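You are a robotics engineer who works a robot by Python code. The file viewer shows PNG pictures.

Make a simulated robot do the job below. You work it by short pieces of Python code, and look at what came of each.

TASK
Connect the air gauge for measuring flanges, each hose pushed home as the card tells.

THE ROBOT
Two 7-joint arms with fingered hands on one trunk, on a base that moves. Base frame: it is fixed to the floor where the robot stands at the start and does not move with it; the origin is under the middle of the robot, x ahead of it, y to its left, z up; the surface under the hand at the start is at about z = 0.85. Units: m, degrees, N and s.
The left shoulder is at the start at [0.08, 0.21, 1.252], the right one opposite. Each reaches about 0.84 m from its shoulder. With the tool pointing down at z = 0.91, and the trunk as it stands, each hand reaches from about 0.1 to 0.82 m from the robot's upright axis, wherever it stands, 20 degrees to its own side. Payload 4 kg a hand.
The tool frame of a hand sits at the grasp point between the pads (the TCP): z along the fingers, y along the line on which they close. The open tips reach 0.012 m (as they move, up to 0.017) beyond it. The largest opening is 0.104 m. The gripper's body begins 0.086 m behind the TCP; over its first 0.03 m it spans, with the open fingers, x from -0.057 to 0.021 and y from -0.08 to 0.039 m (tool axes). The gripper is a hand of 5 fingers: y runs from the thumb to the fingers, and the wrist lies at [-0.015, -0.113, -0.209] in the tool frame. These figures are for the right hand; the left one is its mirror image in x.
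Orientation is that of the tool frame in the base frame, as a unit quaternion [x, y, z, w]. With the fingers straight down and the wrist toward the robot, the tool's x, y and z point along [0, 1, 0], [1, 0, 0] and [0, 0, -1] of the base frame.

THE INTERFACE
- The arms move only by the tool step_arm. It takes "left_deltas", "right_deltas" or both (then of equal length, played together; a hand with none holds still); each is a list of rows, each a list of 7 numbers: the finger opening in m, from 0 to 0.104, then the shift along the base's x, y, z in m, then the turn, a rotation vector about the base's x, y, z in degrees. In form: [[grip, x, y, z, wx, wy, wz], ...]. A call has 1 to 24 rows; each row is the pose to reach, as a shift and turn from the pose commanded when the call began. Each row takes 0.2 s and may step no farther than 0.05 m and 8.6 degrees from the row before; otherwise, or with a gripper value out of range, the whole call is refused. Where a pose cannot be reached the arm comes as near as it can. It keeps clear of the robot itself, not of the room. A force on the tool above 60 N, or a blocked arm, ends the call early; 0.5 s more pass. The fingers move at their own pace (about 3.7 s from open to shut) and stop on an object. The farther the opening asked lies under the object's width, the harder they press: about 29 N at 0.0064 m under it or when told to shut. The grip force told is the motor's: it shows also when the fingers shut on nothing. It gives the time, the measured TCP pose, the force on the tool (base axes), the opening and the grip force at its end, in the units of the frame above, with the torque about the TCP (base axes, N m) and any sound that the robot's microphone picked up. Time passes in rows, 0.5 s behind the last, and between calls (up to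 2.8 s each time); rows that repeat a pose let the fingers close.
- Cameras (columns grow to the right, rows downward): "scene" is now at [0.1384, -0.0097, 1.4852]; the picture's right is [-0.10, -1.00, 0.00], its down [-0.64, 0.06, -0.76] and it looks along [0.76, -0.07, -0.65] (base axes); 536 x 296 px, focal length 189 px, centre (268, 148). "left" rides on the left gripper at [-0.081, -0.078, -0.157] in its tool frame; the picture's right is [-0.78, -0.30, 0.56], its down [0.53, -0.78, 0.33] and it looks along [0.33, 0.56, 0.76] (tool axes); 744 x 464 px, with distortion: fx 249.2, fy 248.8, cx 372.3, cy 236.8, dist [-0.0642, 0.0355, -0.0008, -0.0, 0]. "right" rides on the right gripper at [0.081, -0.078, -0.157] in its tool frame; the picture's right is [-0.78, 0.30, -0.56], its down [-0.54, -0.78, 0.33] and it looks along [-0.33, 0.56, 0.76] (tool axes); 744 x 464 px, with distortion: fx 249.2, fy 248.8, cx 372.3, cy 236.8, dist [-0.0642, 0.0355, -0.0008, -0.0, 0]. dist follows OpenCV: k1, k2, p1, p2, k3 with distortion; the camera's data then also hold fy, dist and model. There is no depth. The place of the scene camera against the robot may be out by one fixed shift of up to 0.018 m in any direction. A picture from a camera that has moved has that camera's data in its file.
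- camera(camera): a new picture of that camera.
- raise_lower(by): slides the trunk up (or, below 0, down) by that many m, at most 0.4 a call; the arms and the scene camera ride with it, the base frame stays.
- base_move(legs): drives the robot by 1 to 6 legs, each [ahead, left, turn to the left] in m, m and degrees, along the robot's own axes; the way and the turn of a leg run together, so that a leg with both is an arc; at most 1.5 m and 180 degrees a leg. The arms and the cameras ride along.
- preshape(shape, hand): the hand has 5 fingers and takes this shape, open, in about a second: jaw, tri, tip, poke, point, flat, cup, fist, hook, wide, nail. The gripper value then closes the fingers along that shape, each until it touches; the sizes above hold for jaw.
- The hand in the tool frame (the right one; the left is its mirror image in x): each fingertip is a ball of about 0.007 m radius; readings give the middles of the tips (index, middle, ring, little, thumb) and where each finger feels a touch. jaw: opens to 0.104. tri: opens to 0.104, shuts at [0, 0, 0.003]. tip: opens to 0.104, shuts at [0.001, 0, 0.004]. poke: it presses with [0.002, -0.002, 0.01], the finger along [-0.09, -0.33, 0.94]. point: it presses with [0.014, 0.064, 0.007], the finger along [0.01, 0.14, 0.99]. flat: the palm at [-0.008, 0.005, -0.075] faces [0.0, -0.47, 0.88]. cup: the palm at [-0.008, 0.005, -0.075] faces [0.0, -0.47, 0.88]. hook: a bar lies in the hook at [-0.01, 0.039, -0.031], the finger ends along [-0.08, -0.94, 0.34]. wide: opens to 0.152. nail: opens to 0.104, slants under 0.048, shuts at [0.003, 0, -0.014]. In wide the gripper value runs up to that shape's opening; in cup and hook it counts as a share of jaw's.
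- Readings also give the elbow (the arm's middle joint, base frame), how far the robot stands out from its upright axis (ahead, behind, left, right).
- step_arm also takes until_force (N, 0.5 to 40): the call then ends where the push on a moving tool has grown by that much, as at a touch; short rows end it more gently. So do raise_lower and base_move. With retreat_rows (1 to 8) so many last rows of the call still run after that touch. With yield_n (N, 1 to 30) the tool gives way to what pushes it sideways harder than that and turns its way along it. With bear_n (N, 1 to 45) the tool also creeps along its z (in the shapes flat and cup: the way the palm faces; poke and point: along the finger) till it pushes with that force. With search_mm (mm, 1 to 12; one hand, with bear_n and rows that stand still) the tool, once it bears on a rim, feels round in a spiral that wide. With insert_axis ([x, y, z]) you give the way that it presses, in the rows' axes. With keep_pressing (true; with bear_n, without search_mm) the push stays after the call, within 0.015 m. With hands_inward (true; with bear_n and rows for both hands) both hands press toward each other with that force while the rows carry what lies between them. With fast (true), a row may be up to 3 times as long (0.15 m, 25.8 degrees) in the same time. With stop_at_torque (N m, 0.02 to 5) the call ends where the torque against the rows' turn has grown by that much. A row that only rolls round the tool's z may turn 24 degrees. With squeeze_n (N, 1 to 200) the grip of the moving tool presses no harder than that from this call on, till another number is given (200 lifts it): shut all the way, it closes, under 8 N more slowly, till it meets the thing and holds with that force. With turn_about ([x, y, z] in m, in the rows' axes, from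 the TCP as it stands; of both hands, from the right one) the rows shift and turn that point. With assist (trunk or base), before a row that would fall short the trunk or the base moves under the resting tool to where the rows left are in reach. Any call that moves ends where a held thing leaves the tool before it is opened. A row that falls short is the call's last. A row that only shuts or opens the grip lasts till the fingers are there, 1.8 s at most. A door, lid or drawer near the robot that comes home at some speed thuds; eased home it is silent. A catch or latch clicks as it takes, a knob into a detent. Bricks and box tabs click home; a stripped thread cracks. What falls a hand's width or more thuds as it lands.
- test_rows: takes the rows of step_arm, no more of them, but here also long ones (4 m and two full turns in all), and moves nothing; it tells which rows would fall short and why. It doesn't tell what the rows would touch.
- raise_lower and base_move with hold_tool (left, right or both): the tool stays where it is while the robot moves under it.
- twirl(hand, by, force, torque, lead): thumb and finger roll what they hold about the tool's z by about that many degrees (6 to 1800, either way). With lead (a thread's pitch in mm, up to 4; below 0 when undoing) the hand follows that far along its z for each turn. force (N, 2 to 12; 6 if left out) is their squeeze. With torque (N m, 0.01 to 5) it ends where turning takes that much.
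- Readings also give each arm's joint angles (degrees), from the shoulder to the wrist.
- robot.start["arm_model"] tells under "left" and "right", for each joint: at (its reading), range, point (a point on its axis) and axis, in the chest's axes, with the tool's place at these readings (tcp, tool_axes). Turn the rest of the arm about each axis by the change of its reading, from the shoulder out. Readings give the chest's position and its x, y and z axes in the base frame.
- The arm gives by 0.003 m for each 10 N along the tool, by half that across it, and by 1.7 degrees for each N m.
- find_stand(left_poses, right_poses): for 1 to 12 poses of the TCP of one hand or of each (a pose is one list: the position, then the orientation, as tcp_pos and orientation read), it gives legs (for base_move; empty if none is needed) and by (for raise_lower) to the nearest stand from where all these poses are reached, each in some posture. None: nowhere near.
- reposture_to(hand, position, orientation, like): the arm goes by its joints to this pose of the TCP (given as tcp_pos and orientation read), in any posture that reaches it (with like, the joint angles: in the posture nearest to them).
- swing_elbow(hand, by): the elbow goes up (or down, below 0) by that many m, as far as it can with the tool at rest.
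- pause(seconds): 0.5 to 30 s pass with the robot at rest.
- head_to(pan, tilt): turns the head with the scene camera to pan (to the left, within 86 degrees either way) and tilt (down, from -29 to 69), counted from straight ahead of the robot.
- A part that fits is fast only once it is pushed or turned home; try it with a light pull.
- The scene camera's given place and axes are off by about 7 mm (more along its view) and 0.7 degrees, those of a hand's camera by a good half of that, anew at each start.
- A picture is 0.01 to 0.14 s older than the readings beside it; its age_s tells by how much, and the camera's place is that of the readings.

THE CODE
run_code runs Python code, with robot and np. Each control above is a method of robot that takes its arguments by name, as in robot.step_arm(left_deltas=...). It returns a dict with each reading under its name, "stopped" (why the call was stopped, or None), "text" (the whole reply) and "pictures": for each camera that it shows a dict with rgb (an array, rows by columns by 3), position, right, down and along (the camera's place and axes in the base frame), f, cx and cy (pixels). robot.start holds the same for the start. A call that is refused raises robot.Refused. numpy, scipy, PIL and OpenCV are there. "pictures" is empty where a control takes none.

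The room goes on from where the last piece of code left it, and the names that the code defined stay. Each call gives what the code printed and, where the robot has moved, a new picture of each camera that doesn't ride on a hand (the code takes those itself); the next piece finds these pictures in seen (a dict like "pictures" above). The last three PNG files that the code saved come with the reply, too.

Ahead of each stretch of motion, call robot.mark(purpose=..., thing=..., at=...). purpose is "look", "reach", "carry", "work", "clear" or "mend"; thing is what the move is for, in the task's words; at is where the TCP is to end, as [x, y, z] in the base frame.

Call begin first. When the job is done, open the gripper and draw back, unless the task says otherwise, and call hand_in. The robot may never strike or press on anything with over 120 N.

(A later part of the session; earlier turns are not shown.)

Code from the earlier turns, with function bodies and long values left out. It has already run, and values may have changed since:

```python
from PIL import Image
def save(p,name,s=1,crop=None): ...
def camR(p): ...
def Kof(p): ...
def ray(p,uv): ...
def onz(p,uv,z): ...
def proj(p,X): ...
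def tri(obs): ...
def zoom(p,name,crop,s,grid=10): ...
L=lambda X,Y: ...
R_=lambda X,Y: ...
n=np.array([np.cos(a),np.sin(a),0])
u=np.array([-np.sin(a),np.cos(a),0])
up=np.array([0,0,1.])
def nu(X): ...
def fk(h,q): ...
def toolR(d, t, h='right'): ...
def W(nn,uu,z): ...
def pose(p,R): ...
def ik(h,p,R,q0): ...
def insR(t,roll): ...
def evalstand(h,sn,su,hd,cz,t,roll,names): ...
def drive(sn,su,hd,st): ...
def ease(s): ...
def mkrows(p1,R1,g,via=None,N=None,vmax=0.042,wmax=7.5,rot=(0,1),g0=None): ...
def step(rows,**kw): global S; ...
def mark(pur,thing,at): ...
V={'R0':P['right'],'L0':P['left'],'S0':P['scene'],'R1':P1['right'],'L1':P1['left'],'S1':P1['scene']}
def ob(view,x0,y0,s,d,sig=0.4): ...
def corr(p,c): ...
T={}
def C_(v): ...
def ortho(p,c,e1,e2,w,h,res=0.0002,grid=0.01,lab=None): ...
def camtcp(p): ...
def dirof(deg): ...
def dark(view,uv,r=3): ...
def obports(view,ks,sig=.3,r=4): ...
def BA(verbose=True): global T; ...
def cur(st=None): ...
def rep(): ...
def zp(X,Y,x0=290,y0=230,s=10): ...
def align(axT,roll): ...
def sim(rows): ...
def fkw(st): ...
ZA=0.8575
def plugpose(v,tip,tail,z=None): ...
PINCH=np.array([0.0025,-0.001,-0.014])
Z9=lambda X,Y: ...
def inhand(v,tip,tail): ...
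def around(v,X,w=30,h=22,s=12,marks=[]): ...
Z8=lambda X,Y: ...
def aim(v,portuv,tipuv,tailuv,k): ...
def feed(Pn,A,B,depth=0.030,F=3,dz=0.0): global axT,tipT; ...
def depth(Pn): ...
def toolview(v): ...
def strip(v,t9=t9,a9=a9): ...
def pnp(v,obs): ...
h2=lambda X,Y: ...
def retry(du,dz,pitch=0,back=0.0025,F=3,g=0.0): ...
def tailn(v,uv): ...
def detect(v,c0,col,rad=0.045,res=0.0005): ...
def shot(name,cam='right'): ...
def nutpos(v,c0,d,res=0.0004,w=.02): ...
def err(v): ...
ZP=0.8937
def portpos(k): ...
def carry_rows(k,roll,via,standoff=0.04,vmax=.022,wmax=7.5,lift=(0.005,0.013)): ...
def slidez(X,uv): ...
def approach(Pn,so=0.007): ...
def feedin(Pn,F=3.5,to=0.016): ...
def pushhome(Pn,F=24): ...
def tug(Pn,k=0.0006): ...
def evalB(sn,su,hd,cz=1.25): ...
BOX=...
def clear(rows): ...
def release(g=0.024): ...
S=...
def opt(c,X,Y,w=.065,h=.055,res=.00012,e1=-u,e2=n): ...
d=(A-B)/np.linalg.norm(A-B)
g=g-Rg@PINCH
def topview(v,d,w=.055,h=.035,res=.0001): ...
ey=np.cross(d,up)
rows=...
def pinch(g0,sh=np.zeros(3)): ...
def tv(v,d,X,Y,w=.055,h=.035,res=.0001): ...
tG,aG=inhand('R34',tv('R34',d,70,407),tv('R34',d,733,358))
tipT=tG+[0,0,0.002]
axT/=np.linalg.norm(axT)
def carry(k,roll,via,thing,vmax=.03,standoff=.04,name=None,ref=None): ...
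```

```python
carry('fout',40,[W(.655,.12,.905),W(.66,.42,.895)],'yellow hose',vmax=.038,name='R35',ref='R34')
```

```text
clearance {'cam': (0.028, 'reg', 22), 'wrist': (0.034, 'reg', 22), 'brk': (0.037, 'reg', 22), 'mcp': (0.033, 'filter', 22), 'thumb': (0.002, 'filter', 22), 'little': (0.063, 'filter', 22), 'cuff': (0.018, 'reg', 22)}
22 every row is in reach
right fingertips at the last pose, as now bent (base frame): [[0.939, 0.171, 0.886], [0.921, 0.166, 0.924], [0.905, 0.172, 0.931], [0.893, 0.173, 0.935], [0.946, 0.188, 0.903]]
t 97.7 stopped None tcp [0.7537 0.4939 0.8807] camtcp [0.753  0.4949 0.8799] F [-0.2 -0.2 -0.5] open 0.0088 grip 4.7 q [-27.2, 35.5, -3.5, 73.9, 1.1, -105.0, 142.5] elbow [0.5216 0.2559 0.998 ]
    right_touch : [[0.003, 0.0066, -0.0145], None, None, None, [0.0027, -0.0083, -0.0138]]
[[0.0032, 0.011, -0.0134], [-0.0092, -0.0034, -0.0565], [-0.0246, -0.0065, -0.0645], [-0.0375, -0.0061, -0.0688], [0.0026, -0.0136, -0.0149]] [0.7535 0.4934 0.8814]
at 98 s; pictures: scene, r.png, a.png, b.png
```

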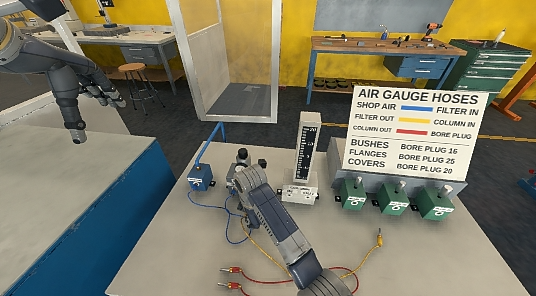

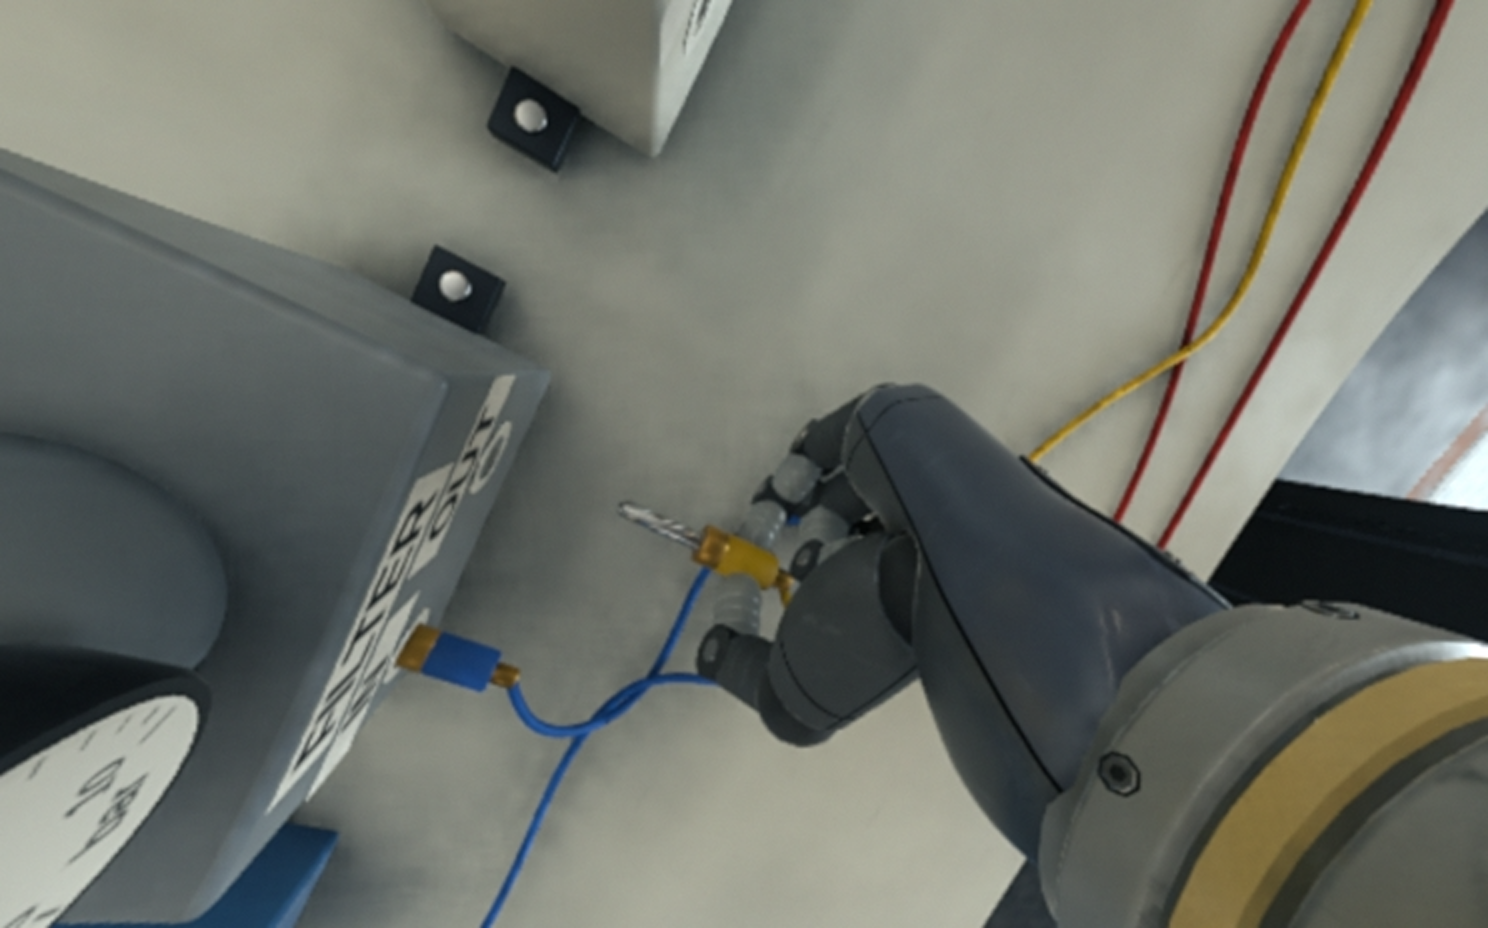

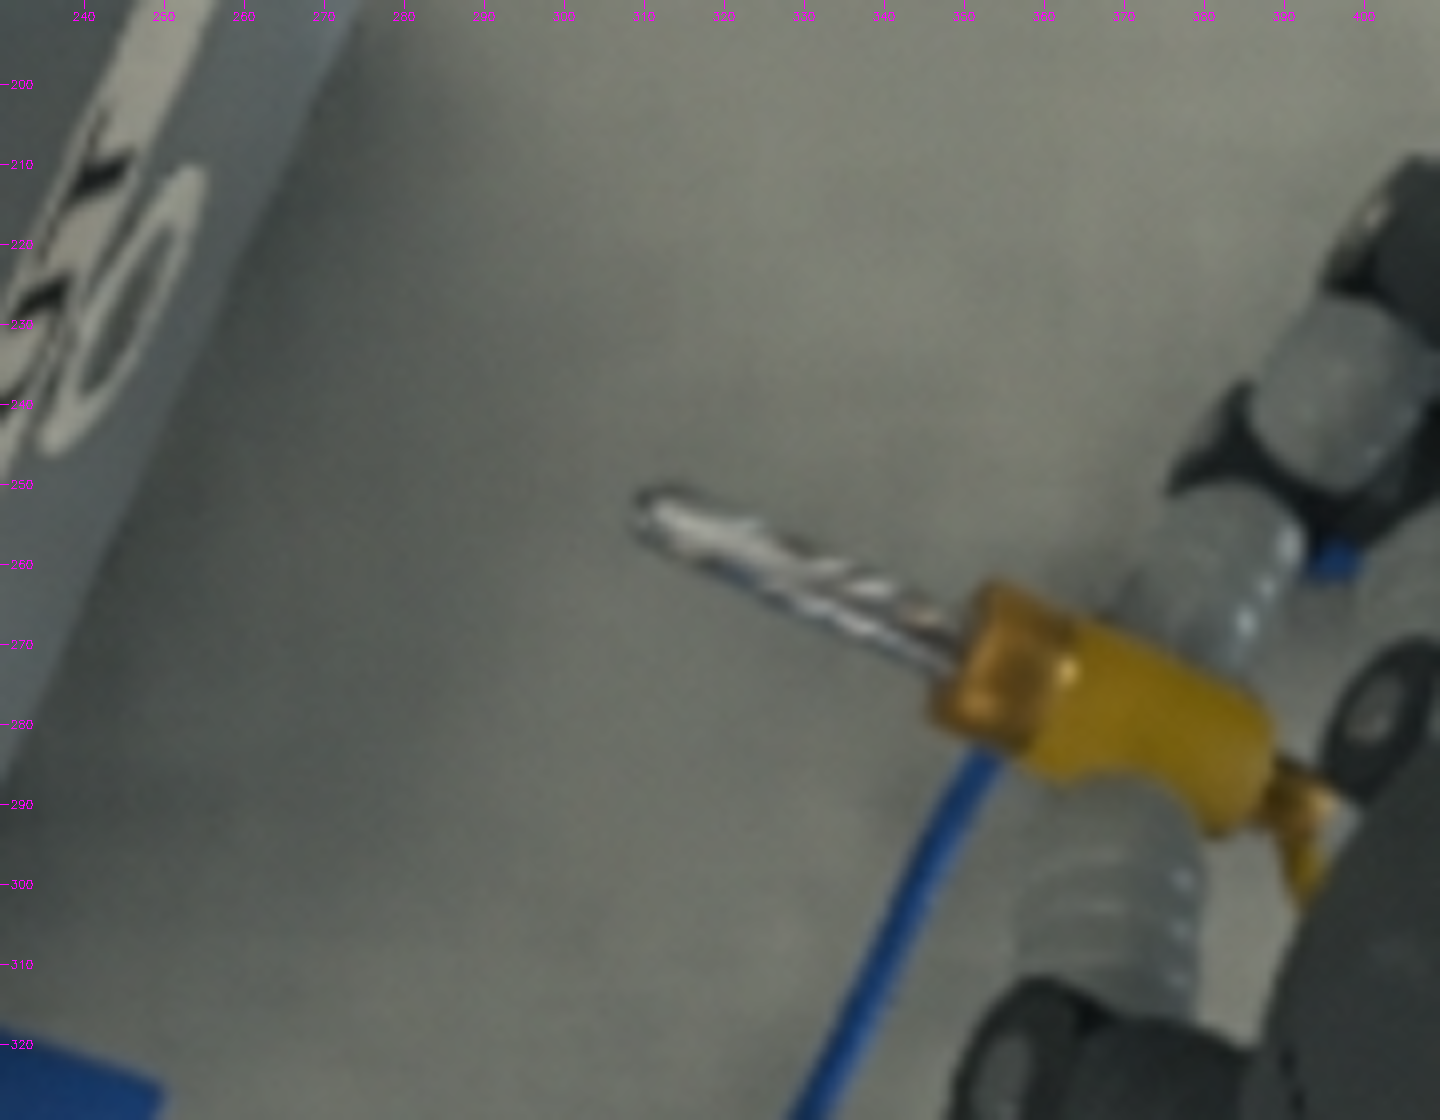

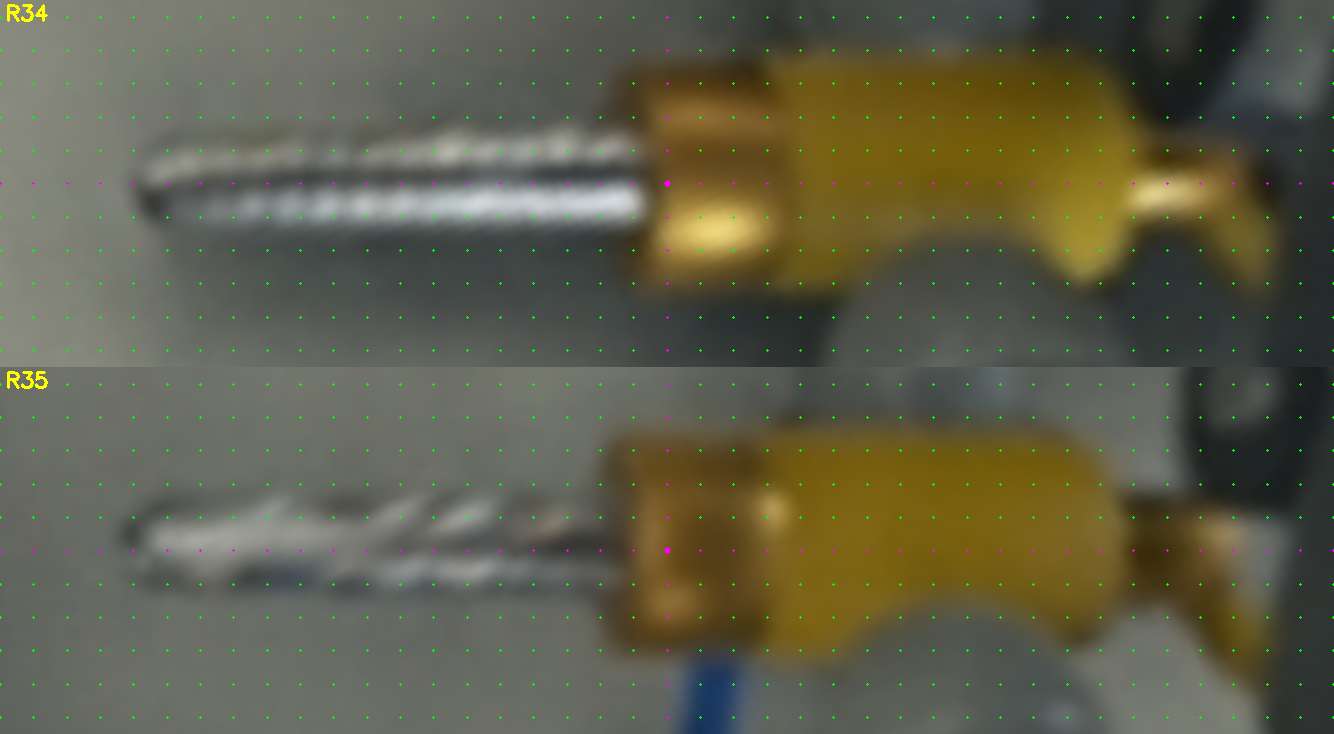

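```python
def stripuv(v,X,Y):
    c=tG-0.032*aG; view=c-toolview(v)['position']; e2=np.cross(view,aG); e2/=np.linalg.norm(e2); e2*=np.sign(e2[1])
    return proj(toolview(v),opt(c,X,Y%367,.04,.011,.00006,-aG,e2))[0]
def settle(v,tip,mid,sag,sagmid=0.0007):
    global tipT,axT
    A=onz(toolview(v),stripuv(v,*tip),tG[2]+sag); B=onz(toolview(v),stripuv(v,*mid),(tG-(mid[0]-133)*6e-5*aG)[2]+sagmid)
    tipT=A; axT=(A-B)/np.linalg.norm(A-B); print('tip moved',((tipT-tG)*1e3).round(1),'axis',axT.round(3),aG.round(3))
settle('R35',(120,541),(850,546),0.0013)
Pn=onz(C_('R35'),Z8(122,309),ZP); print(nu(Pn),nu(T['fout'])); depth(Pn)
q=pnp('R35',{'fout':Z8(122,309),'boltF':h2(455,286),'boltCL':h2(530,116)})
def plugin(Pn,thing,name):
    mark('work',thing,Pn+0.03*n-cur()[1]@tipT)
    approach(Pn); dp=feedin(Pn); shot(name+'a'); vs=[name+'a']
    if dp>0.007:
        dp=pushhome(Pn); shot(name+'b'); vs.append(name+'b')
        if 'heard' in S and dp>0.027:
            tug(Pn); shot(name+'c'); vs.append(name+'c')
    save(V[vs[-1]],'r.png',2); Image.fromarray(np.vstack([strip(v,tG,aG) for v in vs])).save('b.png')
    shot('S'+name[1:],'scene'); zoom(V['S'+name[1:]],'s.png',(170,150,470,296),5,20)
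if abs((Pn-T['fout'])@u)<.003: plugin(Pn,'yellow hose into FILTER OUT','R36')
```

```text
tip moved [0.6 1.1 1.3] axis [ 0.989 -0.063  0.131] [ 0.99  -0.075  0.12 ]
[0.8437 0.4895 0.8937] [0.8427 0.4869 0.8929]
tip rel. port (mm) [-40.9  -2.3  -1.6] tips [0.0032, 0.011, -0.0134] [0.0026, -0.0136, -0.0149]
res0 [[3.8, -3.4], [9.1, -0.4], [1.9, -0.9]] res [[-1.6, -0.2], [4.0, 0.9], [-2.1, -0.7]] cam shift [ 0.0001 -0.0013 -0.0027] tip shift [-0.0014 -0.0026 -0.0029]
t 99.3 stopped None tcp [0.7875 0.4967 0.8823] camtcp [0.7877 0.4959 0.8819] F [-0.4 -0.4  0.9] open 0.0088 grip 4.6 q [-25.0, 40.4, -3.0, 66.4, 1.0, -102.1, 139.1] elbow [0.5422 0.2651 1.0118]
    right_touch : [[0.0031, 0.0055, -0.0146], None, None, None, [0.0029, -0.0081, -0.014]]
tip rel. port (mm) [-6.2 -1.   0.8] tips [0.0032, 0.011, -0.0134] [0.0026, -0.0136, -0.0149]
t 101.3 stopped stopped in row 6 (right hand): the force on the tool changed by as much as was asked; the commanded pose now lies on the row's line, as far along as the tool got tcp [0.8042 0.4976 0.8828] camtcp [0.8044 0.4965 0.8823] F [ 0.3 -0.4  0.1] open 0.0089 grip 4.6 q [-24.1, 42.9, -2.7, 62.2, 0.9, -100.4, 137.7] elbow [0.5526 0.2704 1.0165]
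    right_touch : [[0.0026, 0.006, -0.0141], None, None, None, [0.0025, -0.0076, -0.0146]]
    stopped in row 6 (right hand) : the force on the tool changed by as much as was asked; the commanded pose now lies on the row's line, as far along as the tool got
tip rel. port (mm) [10.3 -0.4  1.3] tips [0.0032, 0.011, -0.0134] [0.0026, -0.0136, -0.0149]
tip rel. port (mm) [10.3 -0.4  1.3] tips [0.0032, 0.011, -0.0134] [0.0026, -0.0136, -0.0149]
t 103.7 stopped None tcp [0.8273 0.4964 0.882 ] camtcp [0.8273 0.4964 0.8825] F [-11.3  -1.6  -0.6] open 0.0076 grip 29.2 q [-22.5, 46.8, -2.2, 55.5, 1.0, -98.0, 135.8] elbow [0.5639 0.2717 1.0322]
    right_touch : [[0.0035, 0.0061, -0.0139], None, None, None, [0.0009, -0.0068, -0.0164]]
    heard : snap
tip rel. port (mm) [33.2 -0.4  1.1] tips [0.0043, 0.0102, -0.0154] [0.0018, -0.0127, -0.0159]
t 104.5 stopped None tcp [0.8251 0.497  0.8823] camtcp [0.8246 0.4962 0.8812] F [4.9 0.6 0.6] open 0.0072 grip 28.5 q [-22.9, 45.5, -2.2, 57.7, 0.7, -98.4, 136.3] elbow [0.5583 0.2736 1.0283]
    right_touch : [[0.0038, 0.0057, -0.0146], None, None, None, [0.0036, -0.0073, -0.015]]
tip rel. port (mm) [30.4 -0.8  0.3] tips [0.0041, 0.0089, -0.0148] [0.0027, -0.0112, -0.0156]
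at 105 s; pictures: scene, r.png, b.png, s.png
```

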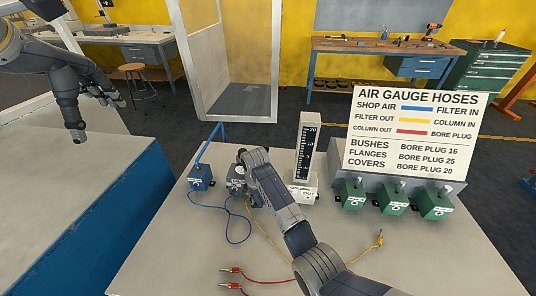

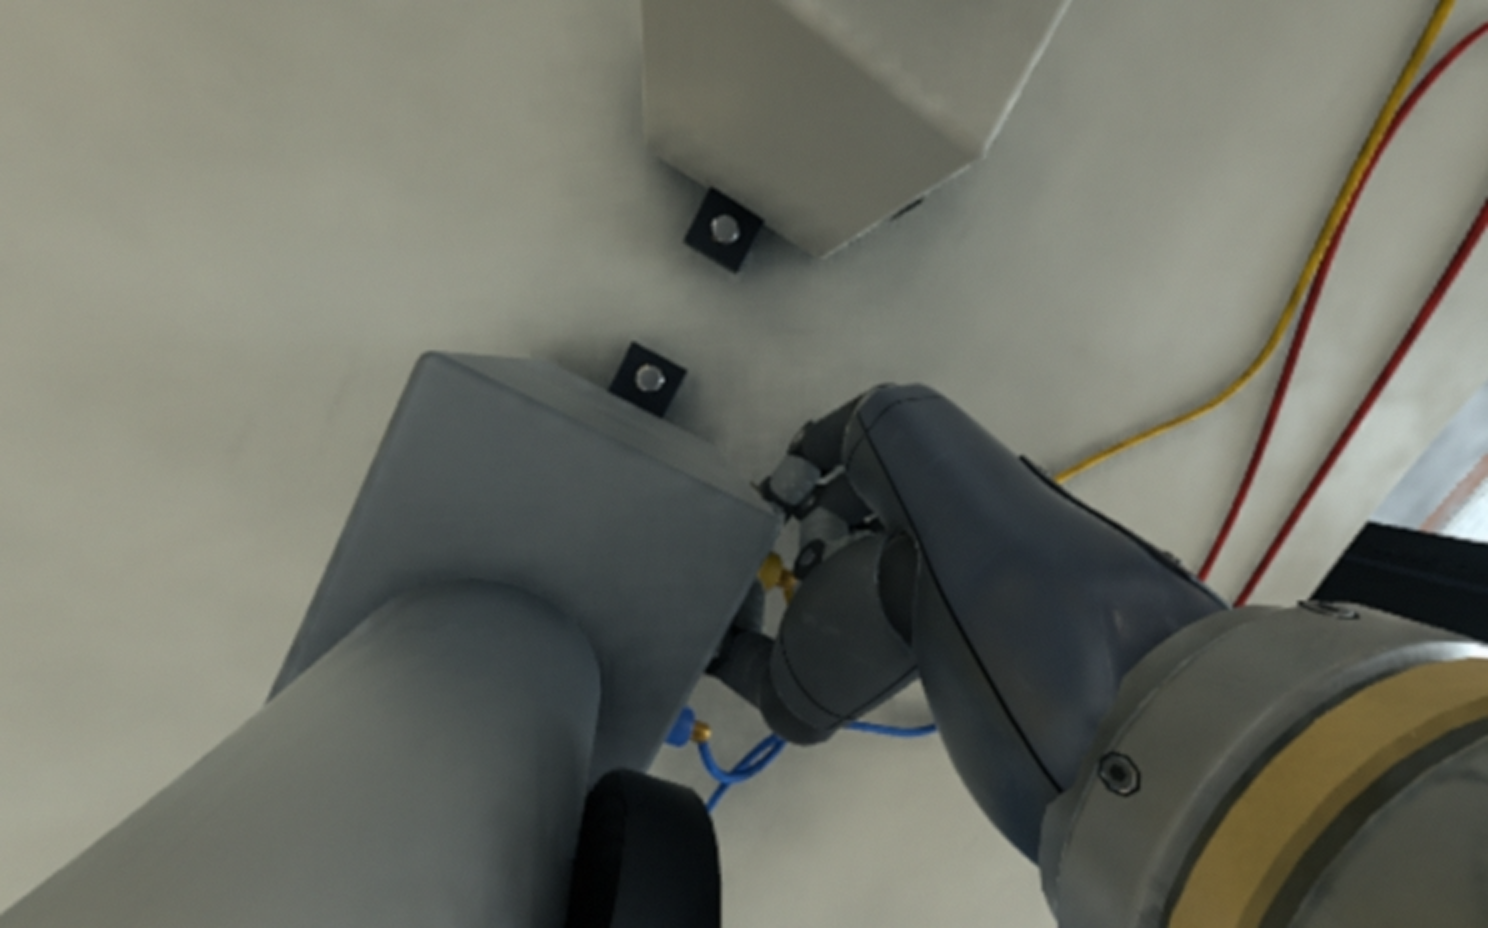

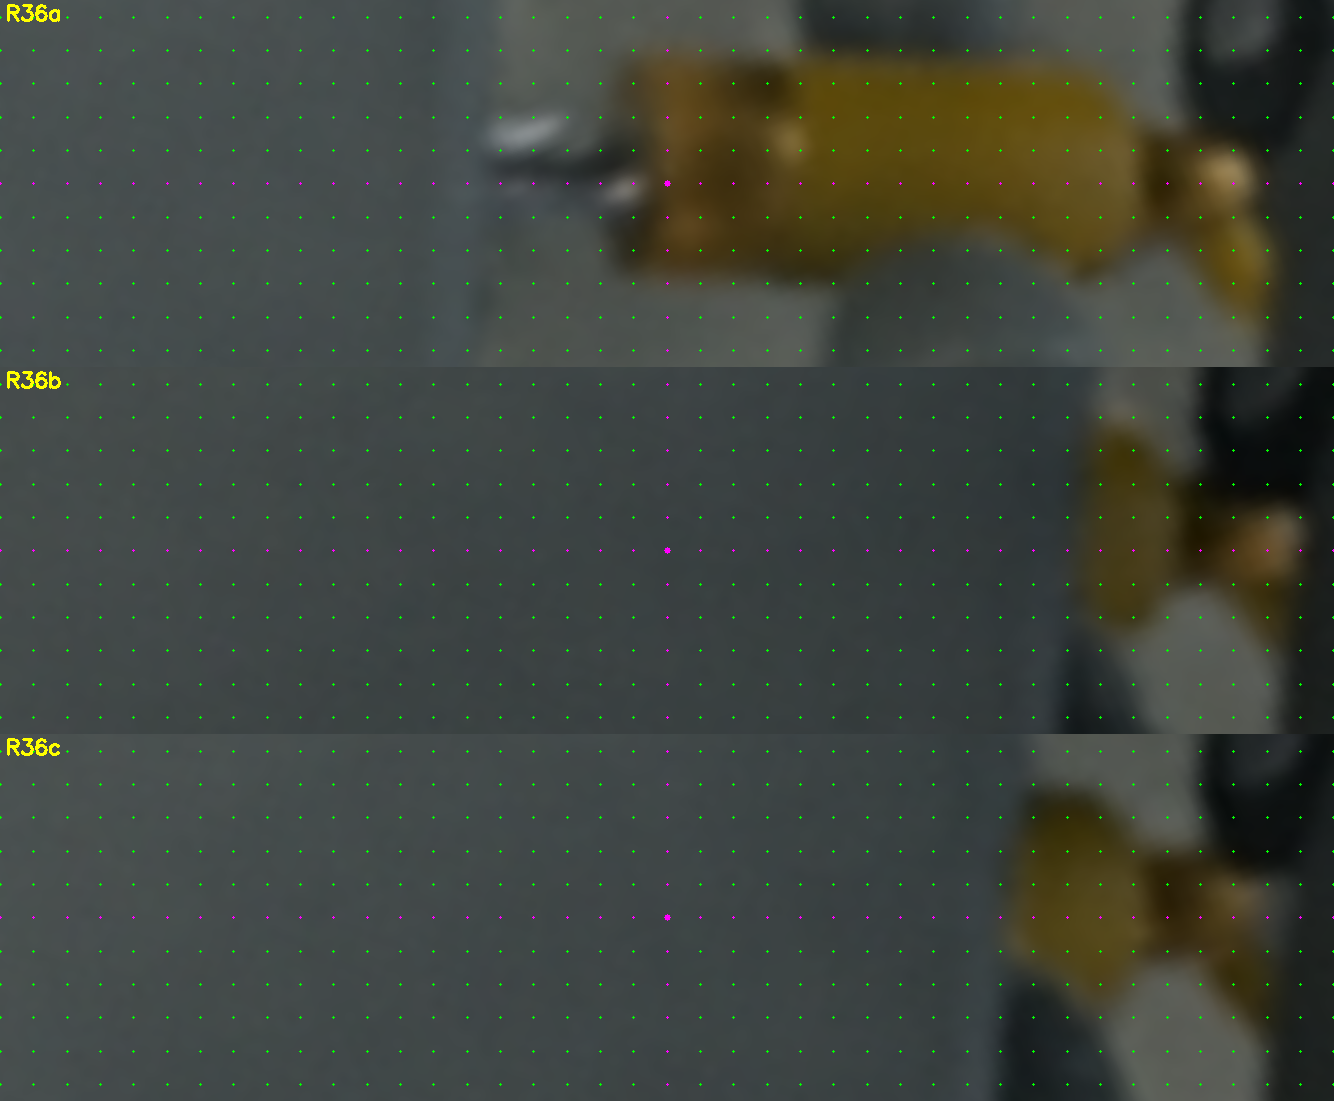

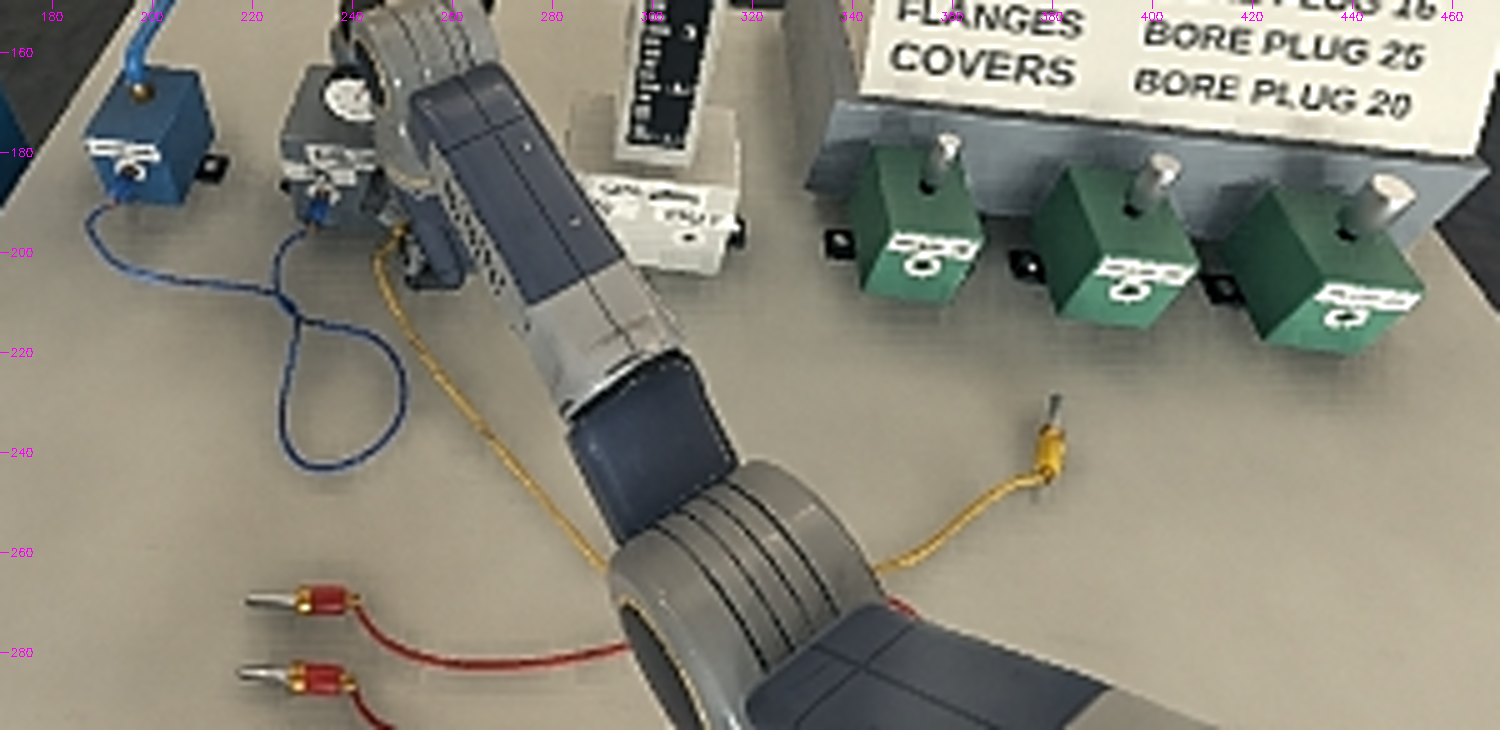

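```python
zs=lambda X,Y: zp(X,Y,170,150,5)
offS=np.mean([T[k]-onz(V['S36'],zs(*q),T[k][2]) for k,q in [('pA',(923,264)),('pB',(1131,291))]],axis=0); print(nu(offS))
A=onz(V['S36'],zs(1056,395),ZA)+offS; c=onz(V['S36'],zs(1050,456),ZA)+offS; d=(A-c)/np.linalg.norm(A-c); print(nu(c),np.degrees(np.arctan2(d@u,d@n)))
p,R=cur(); Rg=toolR(d,8); g=c-0.002*d; g[2]=0.895; g=g-Rg@PINCH
via=lambda p,R:[p-0.06*R[:,2]-0.05*n+0.02*up,W(.68,.42,.94),g+0.05*up+0.03*u]
rows=mkrows(g,Rg,0.026,via=via(p,R),rot=(0.15,1),vmax=.047)
c_=clear(rows); tr=robot.test_rows(right_deltas=(rows+[[0.026,*(np.array(rows[-1][1:4])-0.04*up),*rows[-1][4:]]])[-24:]); print(len(rows),tr['text'])
if c_>0 and tr['text'].startswith('every row'):
    mark('clear','yellow hose',p+0.03*up); release()
    mark('reach','yellow hose',g-0.038*up)
    p,R=cur(); step(mkrows(g,Rg,0.026,via=via(p,R),rot=(0.15,1),vmax=.047))
    shot('R37'); save(V['R37'],'r.png',2); Image.fromarray(topview('R37',d,w=.06)).save('b.png')
```

```text
[0.0012 0.0018 0.    ]
[0.7334 0.0433 0.8575] -20.548440879108224
clearance {'cam': (0.024, 'pillar', 7), 'wrist': (0.044, 'reg', 0), 'brk': (0.039, 'reg', 0), 'mcp': (0.037, 'filter', 0), 'thumb': (0.01, 'filter', 0), 'little': (0.07, 'filter', 0), 'cuff': (0.026, 'reg', 0)}
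19 every row is in reach
right fingertips at the last pose, as now bent (base frame): [[0.697, -0.211, 0.857], [0.69, -0.191, 0.899], [0.678, -0.178, 0.903], [0.669, -0.17, 0.906], [0.71, -0.195, 0.858]]
t 105.5 stopped None tcp [0.8229 0.4977 0.882 ] camtcp [0.8218 0.4973 0.8801] F [-0.9 -0.1 -0.5] open 0.0251 grip 0.1 q [-23.0, 45.7, -2.2, 57.3, 0.8, -98.3, 136.2] elbow [0.56   0.2739 1.0281]
t 110.0 stopped None tcp [0.7344 0.042  0.8837] camtcp [0.7335 0.04   0.883 ] F [1.1 0.1 0.5] open 0.0267 grip 0.0 q [-42.8, 38.3, 80.0, 96.8, -73.8, -87.5, 80.5] elbow [0.4861 0.3151 1.0163]
at 110 s; pictures: scene, r.png, b.png
```

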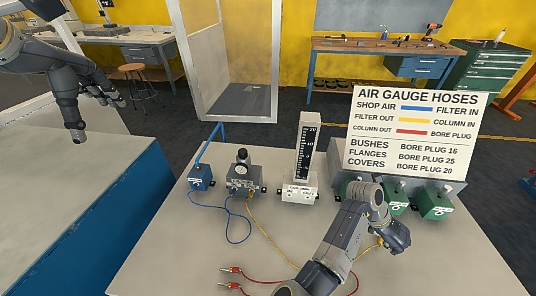

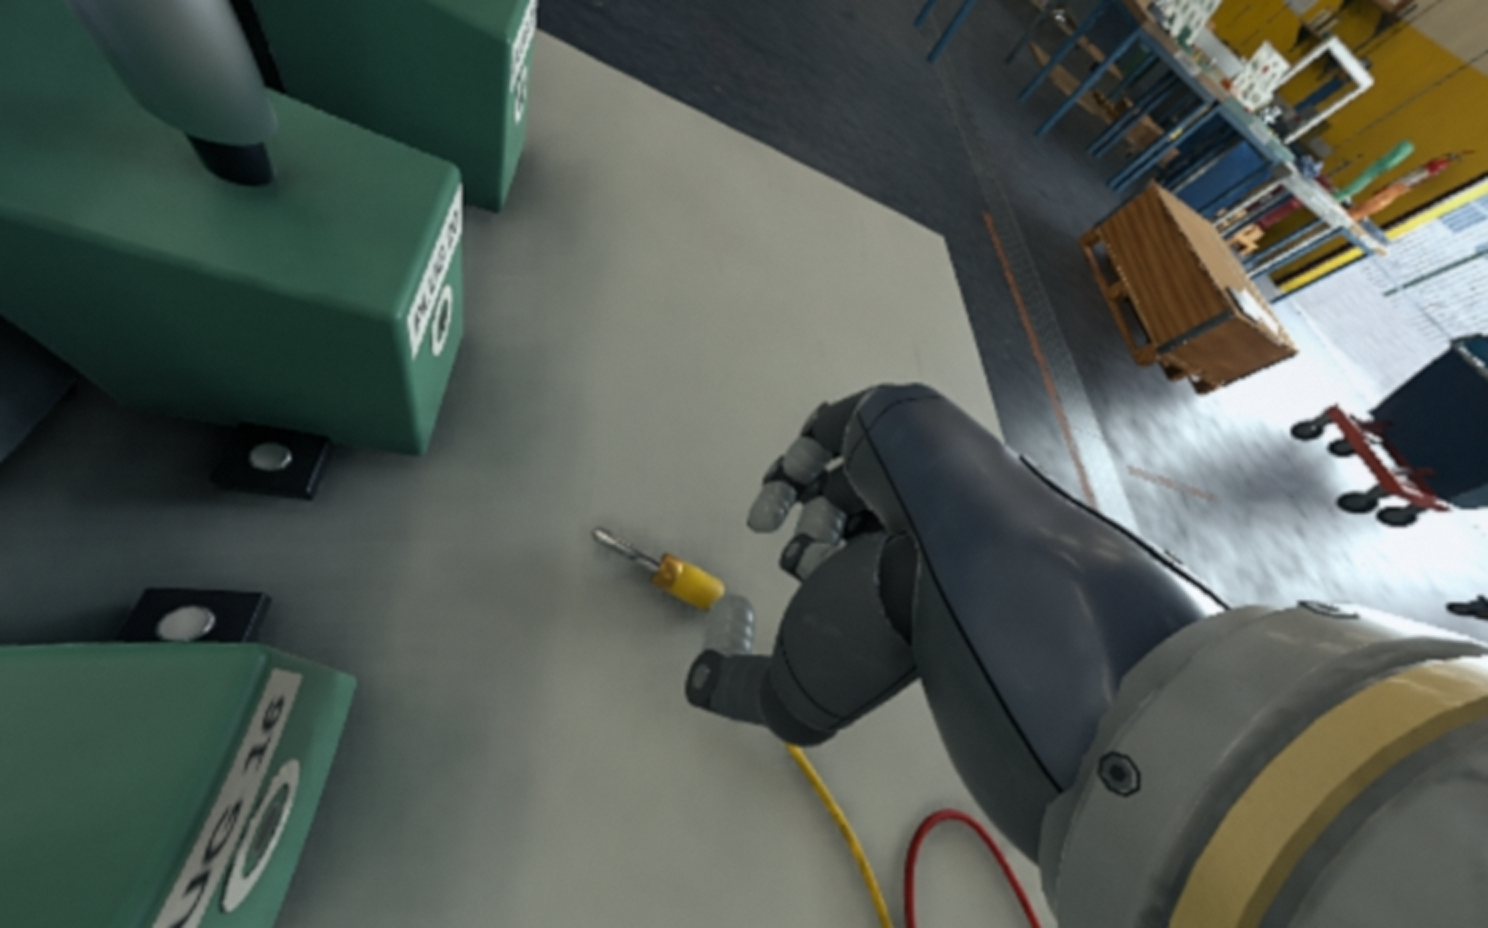

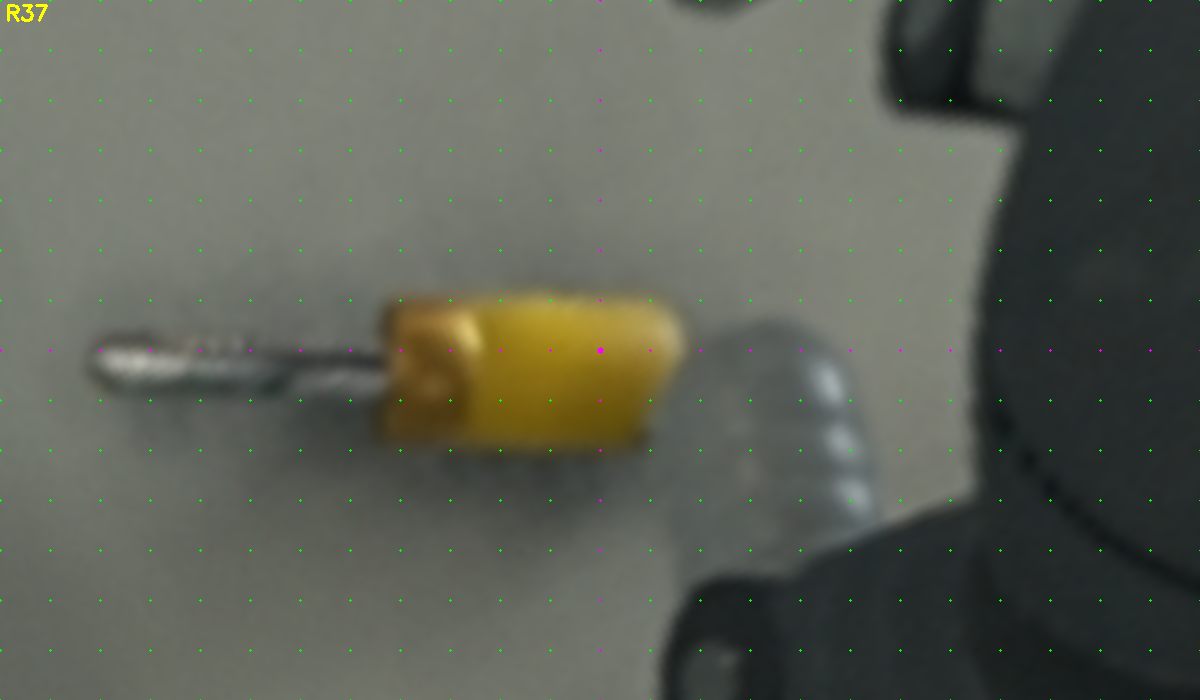

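```python
A=onz(C_('R37'),tv('R37',d,85,363,w=.06),ZA); B=onz(C_('R37'),tv('R37',d,560,371,w=.06),ZA); d=(A-B)/np.linalg.norm(A-B); c=A-0.047*d; ey=np.cross(d,up)
cS=onz(V['S36'],zs(1050,456),ZA)
hp=[((onz(V['S36'],zs(*q),.853)-cS)@np.array([d,ey]).T*1e3).round(0) for q in [(1040,477),(1020,481),(1000,489),(975,506),(950,530)]]; print(hp)
Rg=toolR(d,8); g=c-0.0015*d; g[2]=0.860; g=g-Rg@PINCH
rows=mkrows(g,Rg,0.026,via=[g+0.02*up],N=4)
if clear(rows)>0 and all(h[0]<-13 for h in hp[1:]):
    mark('reach','yellow hose',g); step(rows)
    shot('R38'); Image.fromarray(topview('R38',d)).save('b.png')
```

```text
[array([-15.,  -3.]), array([-24., -14.]), array([-35., -24.]), array([-54., -37.]), array([-77., -48.])]
clearance {'cam': (0.069, 'A', 3), 'wrist': (0.1, 'A', 3), 'brk': (0.092, 'A', 3), 'mcp': (0.105, 'B', 2), 'thumb': (0.077, 'A', 3), 'little': (0.158, 'B', 3), 'cuff': (0.081, 'A', 3)}
t 111.1 stopped None tcp [0.7363 0.0444 0.8457] camtcp [0.7347 0.0435 0.8452] F [ 1.  -0.7 -0.2] open 0.0267 grip 0.1 q [-43.7, 35.6, 82.4, 91.3, -71.6, -84.7, 87.4] elbow [0.4768 0.3103 1.0061]
at 111 s; pictures: scene, b.png
```

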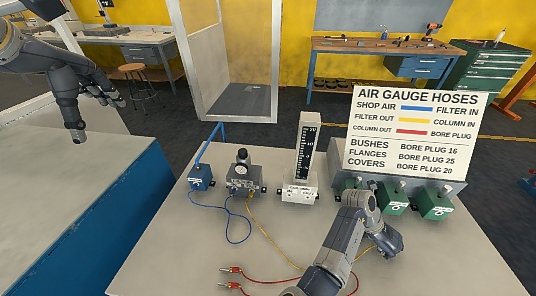

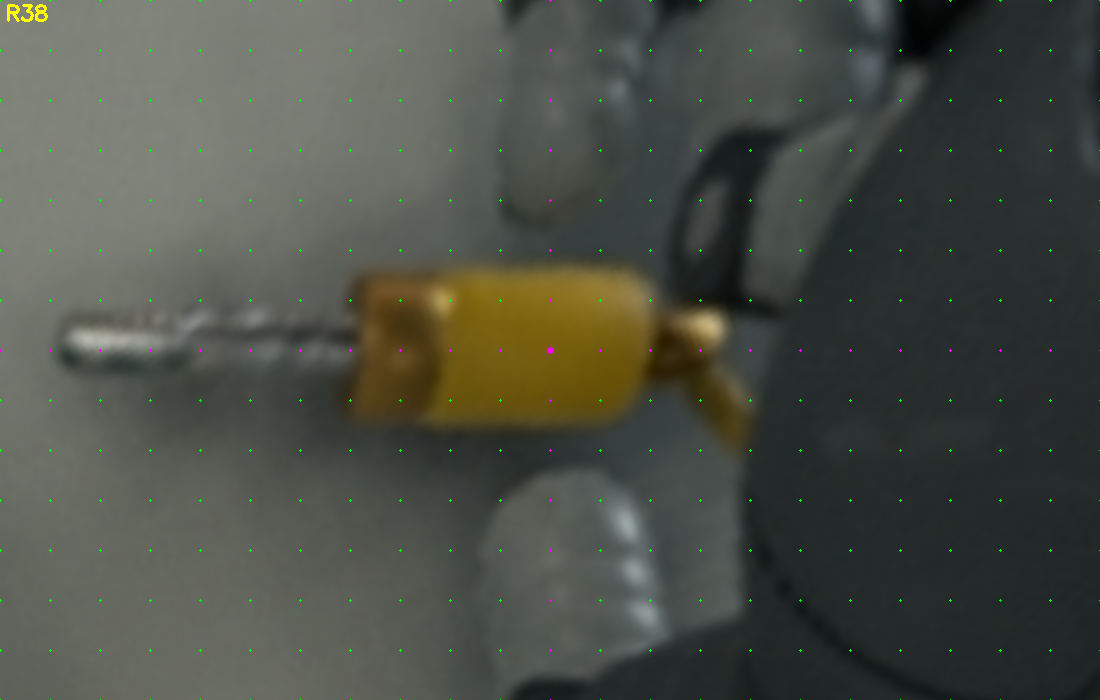

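```python
pinch(0.026)
shot('R39'); Image.fromarray(topview('R39',d)).save('b.png')
```

```text
t 112.4 stopped None tcp [0.7376 0.0436 0.8432] camtcp [0.7379 0.0432 0.8419] F [ 0.8 -0.8  3.1] open 0.0267 grip 0.0 q [-43.6, 35.4, 82.4, 90.8, -71.4, -84.4, 87.8] elbow [0.4768 0.3103 1.0061]
    left_mean force : [-0.11, 0.08, -0.19]
    right_mean force : [0.35, -0.06, 2.59]
    right_touch : [None, None, None, None, [-0.0019, -0.0232, -0.0064]]
t 113.9 stopped None tcp [0.7372 0.0432 0.8425] camtcp [0.736  0.0421 0.841 ] F [ 0.3 -0.3  2.9] open 0.0101 grip 5.0 q [-43.7, 35.3, 82.5, 90.7, -71.5, -84.4, 87.9] elbow [0.4732 0.3064 1.0054]
    right_touch : [[0.0037, 0.0081, -0.0128], None, None, None, [0.0023, -0.0082, -0.0144]]
[[0.004, 0.0106, -0.0136], [-0.0082, -0.0046, -0.0526], [-0.0248, -0.0073, -0.0598], [-0.036, -0.0078, -0.066], [0.0036, -0.0144, -0.0159]]
at 114 s; pictures: scene, b.png
```

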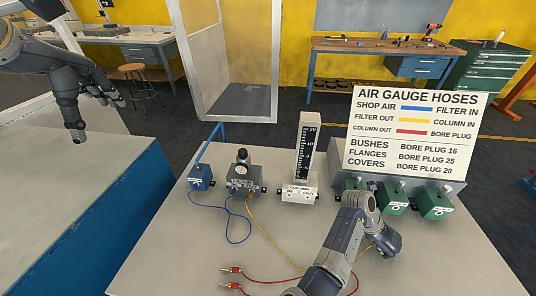

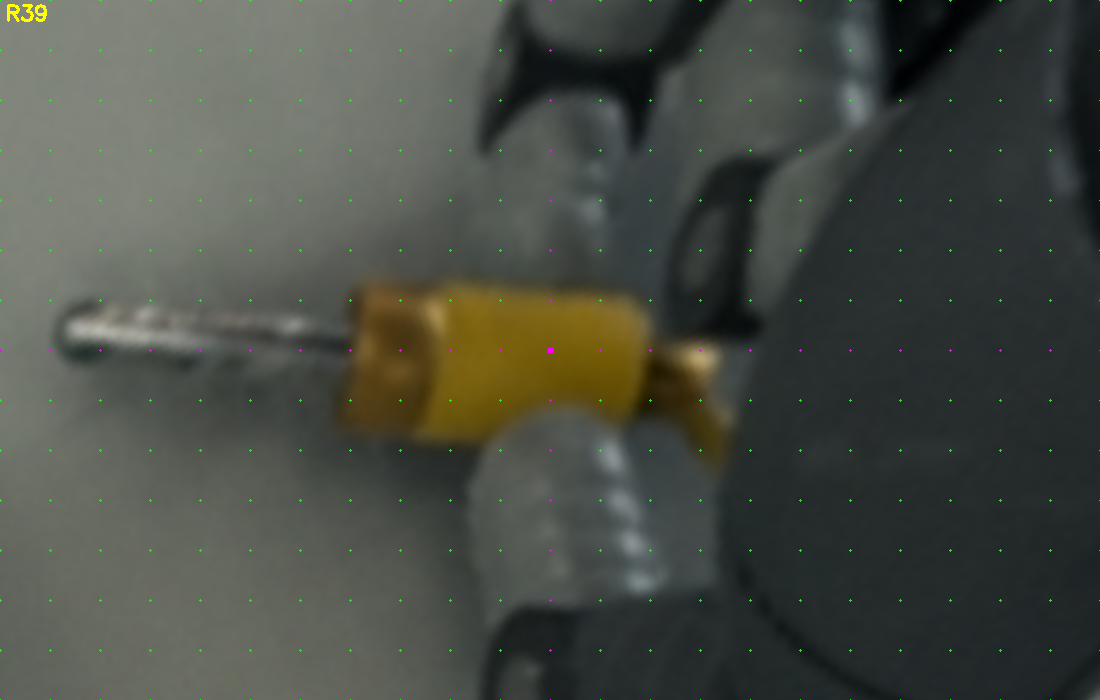

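```python
tG,aG=inhand('R39',tv('R39',d,52,329),tv('R39',d,715,381)); tipT=tG+[0,0,0.002]; axT=aG+np.array([0,0,.015]); axT/=np.linalg.norm(axT)
carry('cin',12,[W(.725,.07,.93),W(.725,.31,.915)],'yellow hose',vmax=.032,name='R40',ref='R39')
```

```text
z 0.8558 len 0.0672 tip [ 0.0519  0.0018 -0.0077] axis [0.987 0.076 0.14 ] tail [-0.0145 -0.0033 -0.0171]
clearance {'cam': (0.027, 'pillar', 11), 'wrist': (0.05, 'pillar', 19), 'brk': (0.043, 'pillar', 19), 'mcp': (0.0, 'colb', 19), 'thumb': (0.015, 'colb', 19), 'little': (0.058, 'colb', 19), 'cuff': (0.037, 'pillar', 19)}
19 every row is in reach
right fingertips at the last pose, as now bent (base frame): [[0.892, 0.036, 0.893], [0.877, 0.048, 0.931], [0.86, 0.054, 0.937], [0.849, 0.058, 0.941], [0.898, 0.059, 0.901]]
at 114 s; pictures: scene
```

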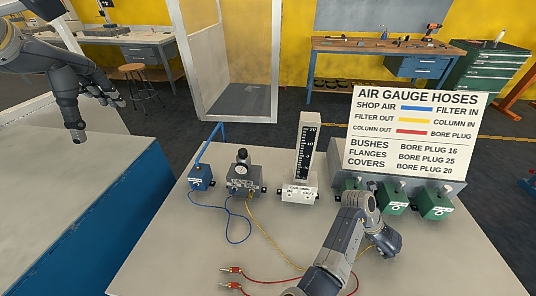

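```python
BOX['colb']=((.844,.925),(.25,.372),(.85,.954))
carry('cin',12,[W(.725,.07,.93),W(.725,.31,.915)],'yellow hose',vmax=.032,name='R40',ref='R39')
```

```text
clearance {'cam': (0.027, 'pillar', 11), 'wrist': (0.05, 'pillar', 19), 'brk': (0.043, 'pillar', 19), 'mcp': (0.002, 'colb', 19), 'thumb': (0.017, 'colb', 19), 'little': (0.06, 'colb', 19), 'cuff': (0.037, 'pillar', 19)}
19 every row is in reach
right fingertips at the last pose, as now bent (base frame): [[0.892, 0.036, 0.893], [0.877, 0.048, 0.931], [0.86, 0.054, 0.937], [0.849, 0.058, 0.941], [0.898, 0.059, 0.901]]
t 118.1 stopped None tcp [0.7552 0.3475 0.8825] camtcp [0.7541 0.3468 0.8819] F [ 0.4  0.3 -0.5] open 0.0092 grip 4.7 q [-69.8, 47.7, 72.3, 84.1, -71.0, -92.6, 97.5] elbow [0.4046 0.3698 1.0441]
    right_touch : [[0.0035, 0.0061, -0.0144], None, None, None, [0.0026, -0.0078, -0.0156]]
[[0.004, 0.0106, -0.0136], [-0.009, -0.0033, -0.0565], [-0.0249, -0.0051, -0.0636], [-0.0354, -0.0061, -0.0689], [0.0019, -0.0146, -0.0154]] [0.7535 0.3456 0.8799]
at 118 s; pictures: scene, r.png, a.png, b.png
```

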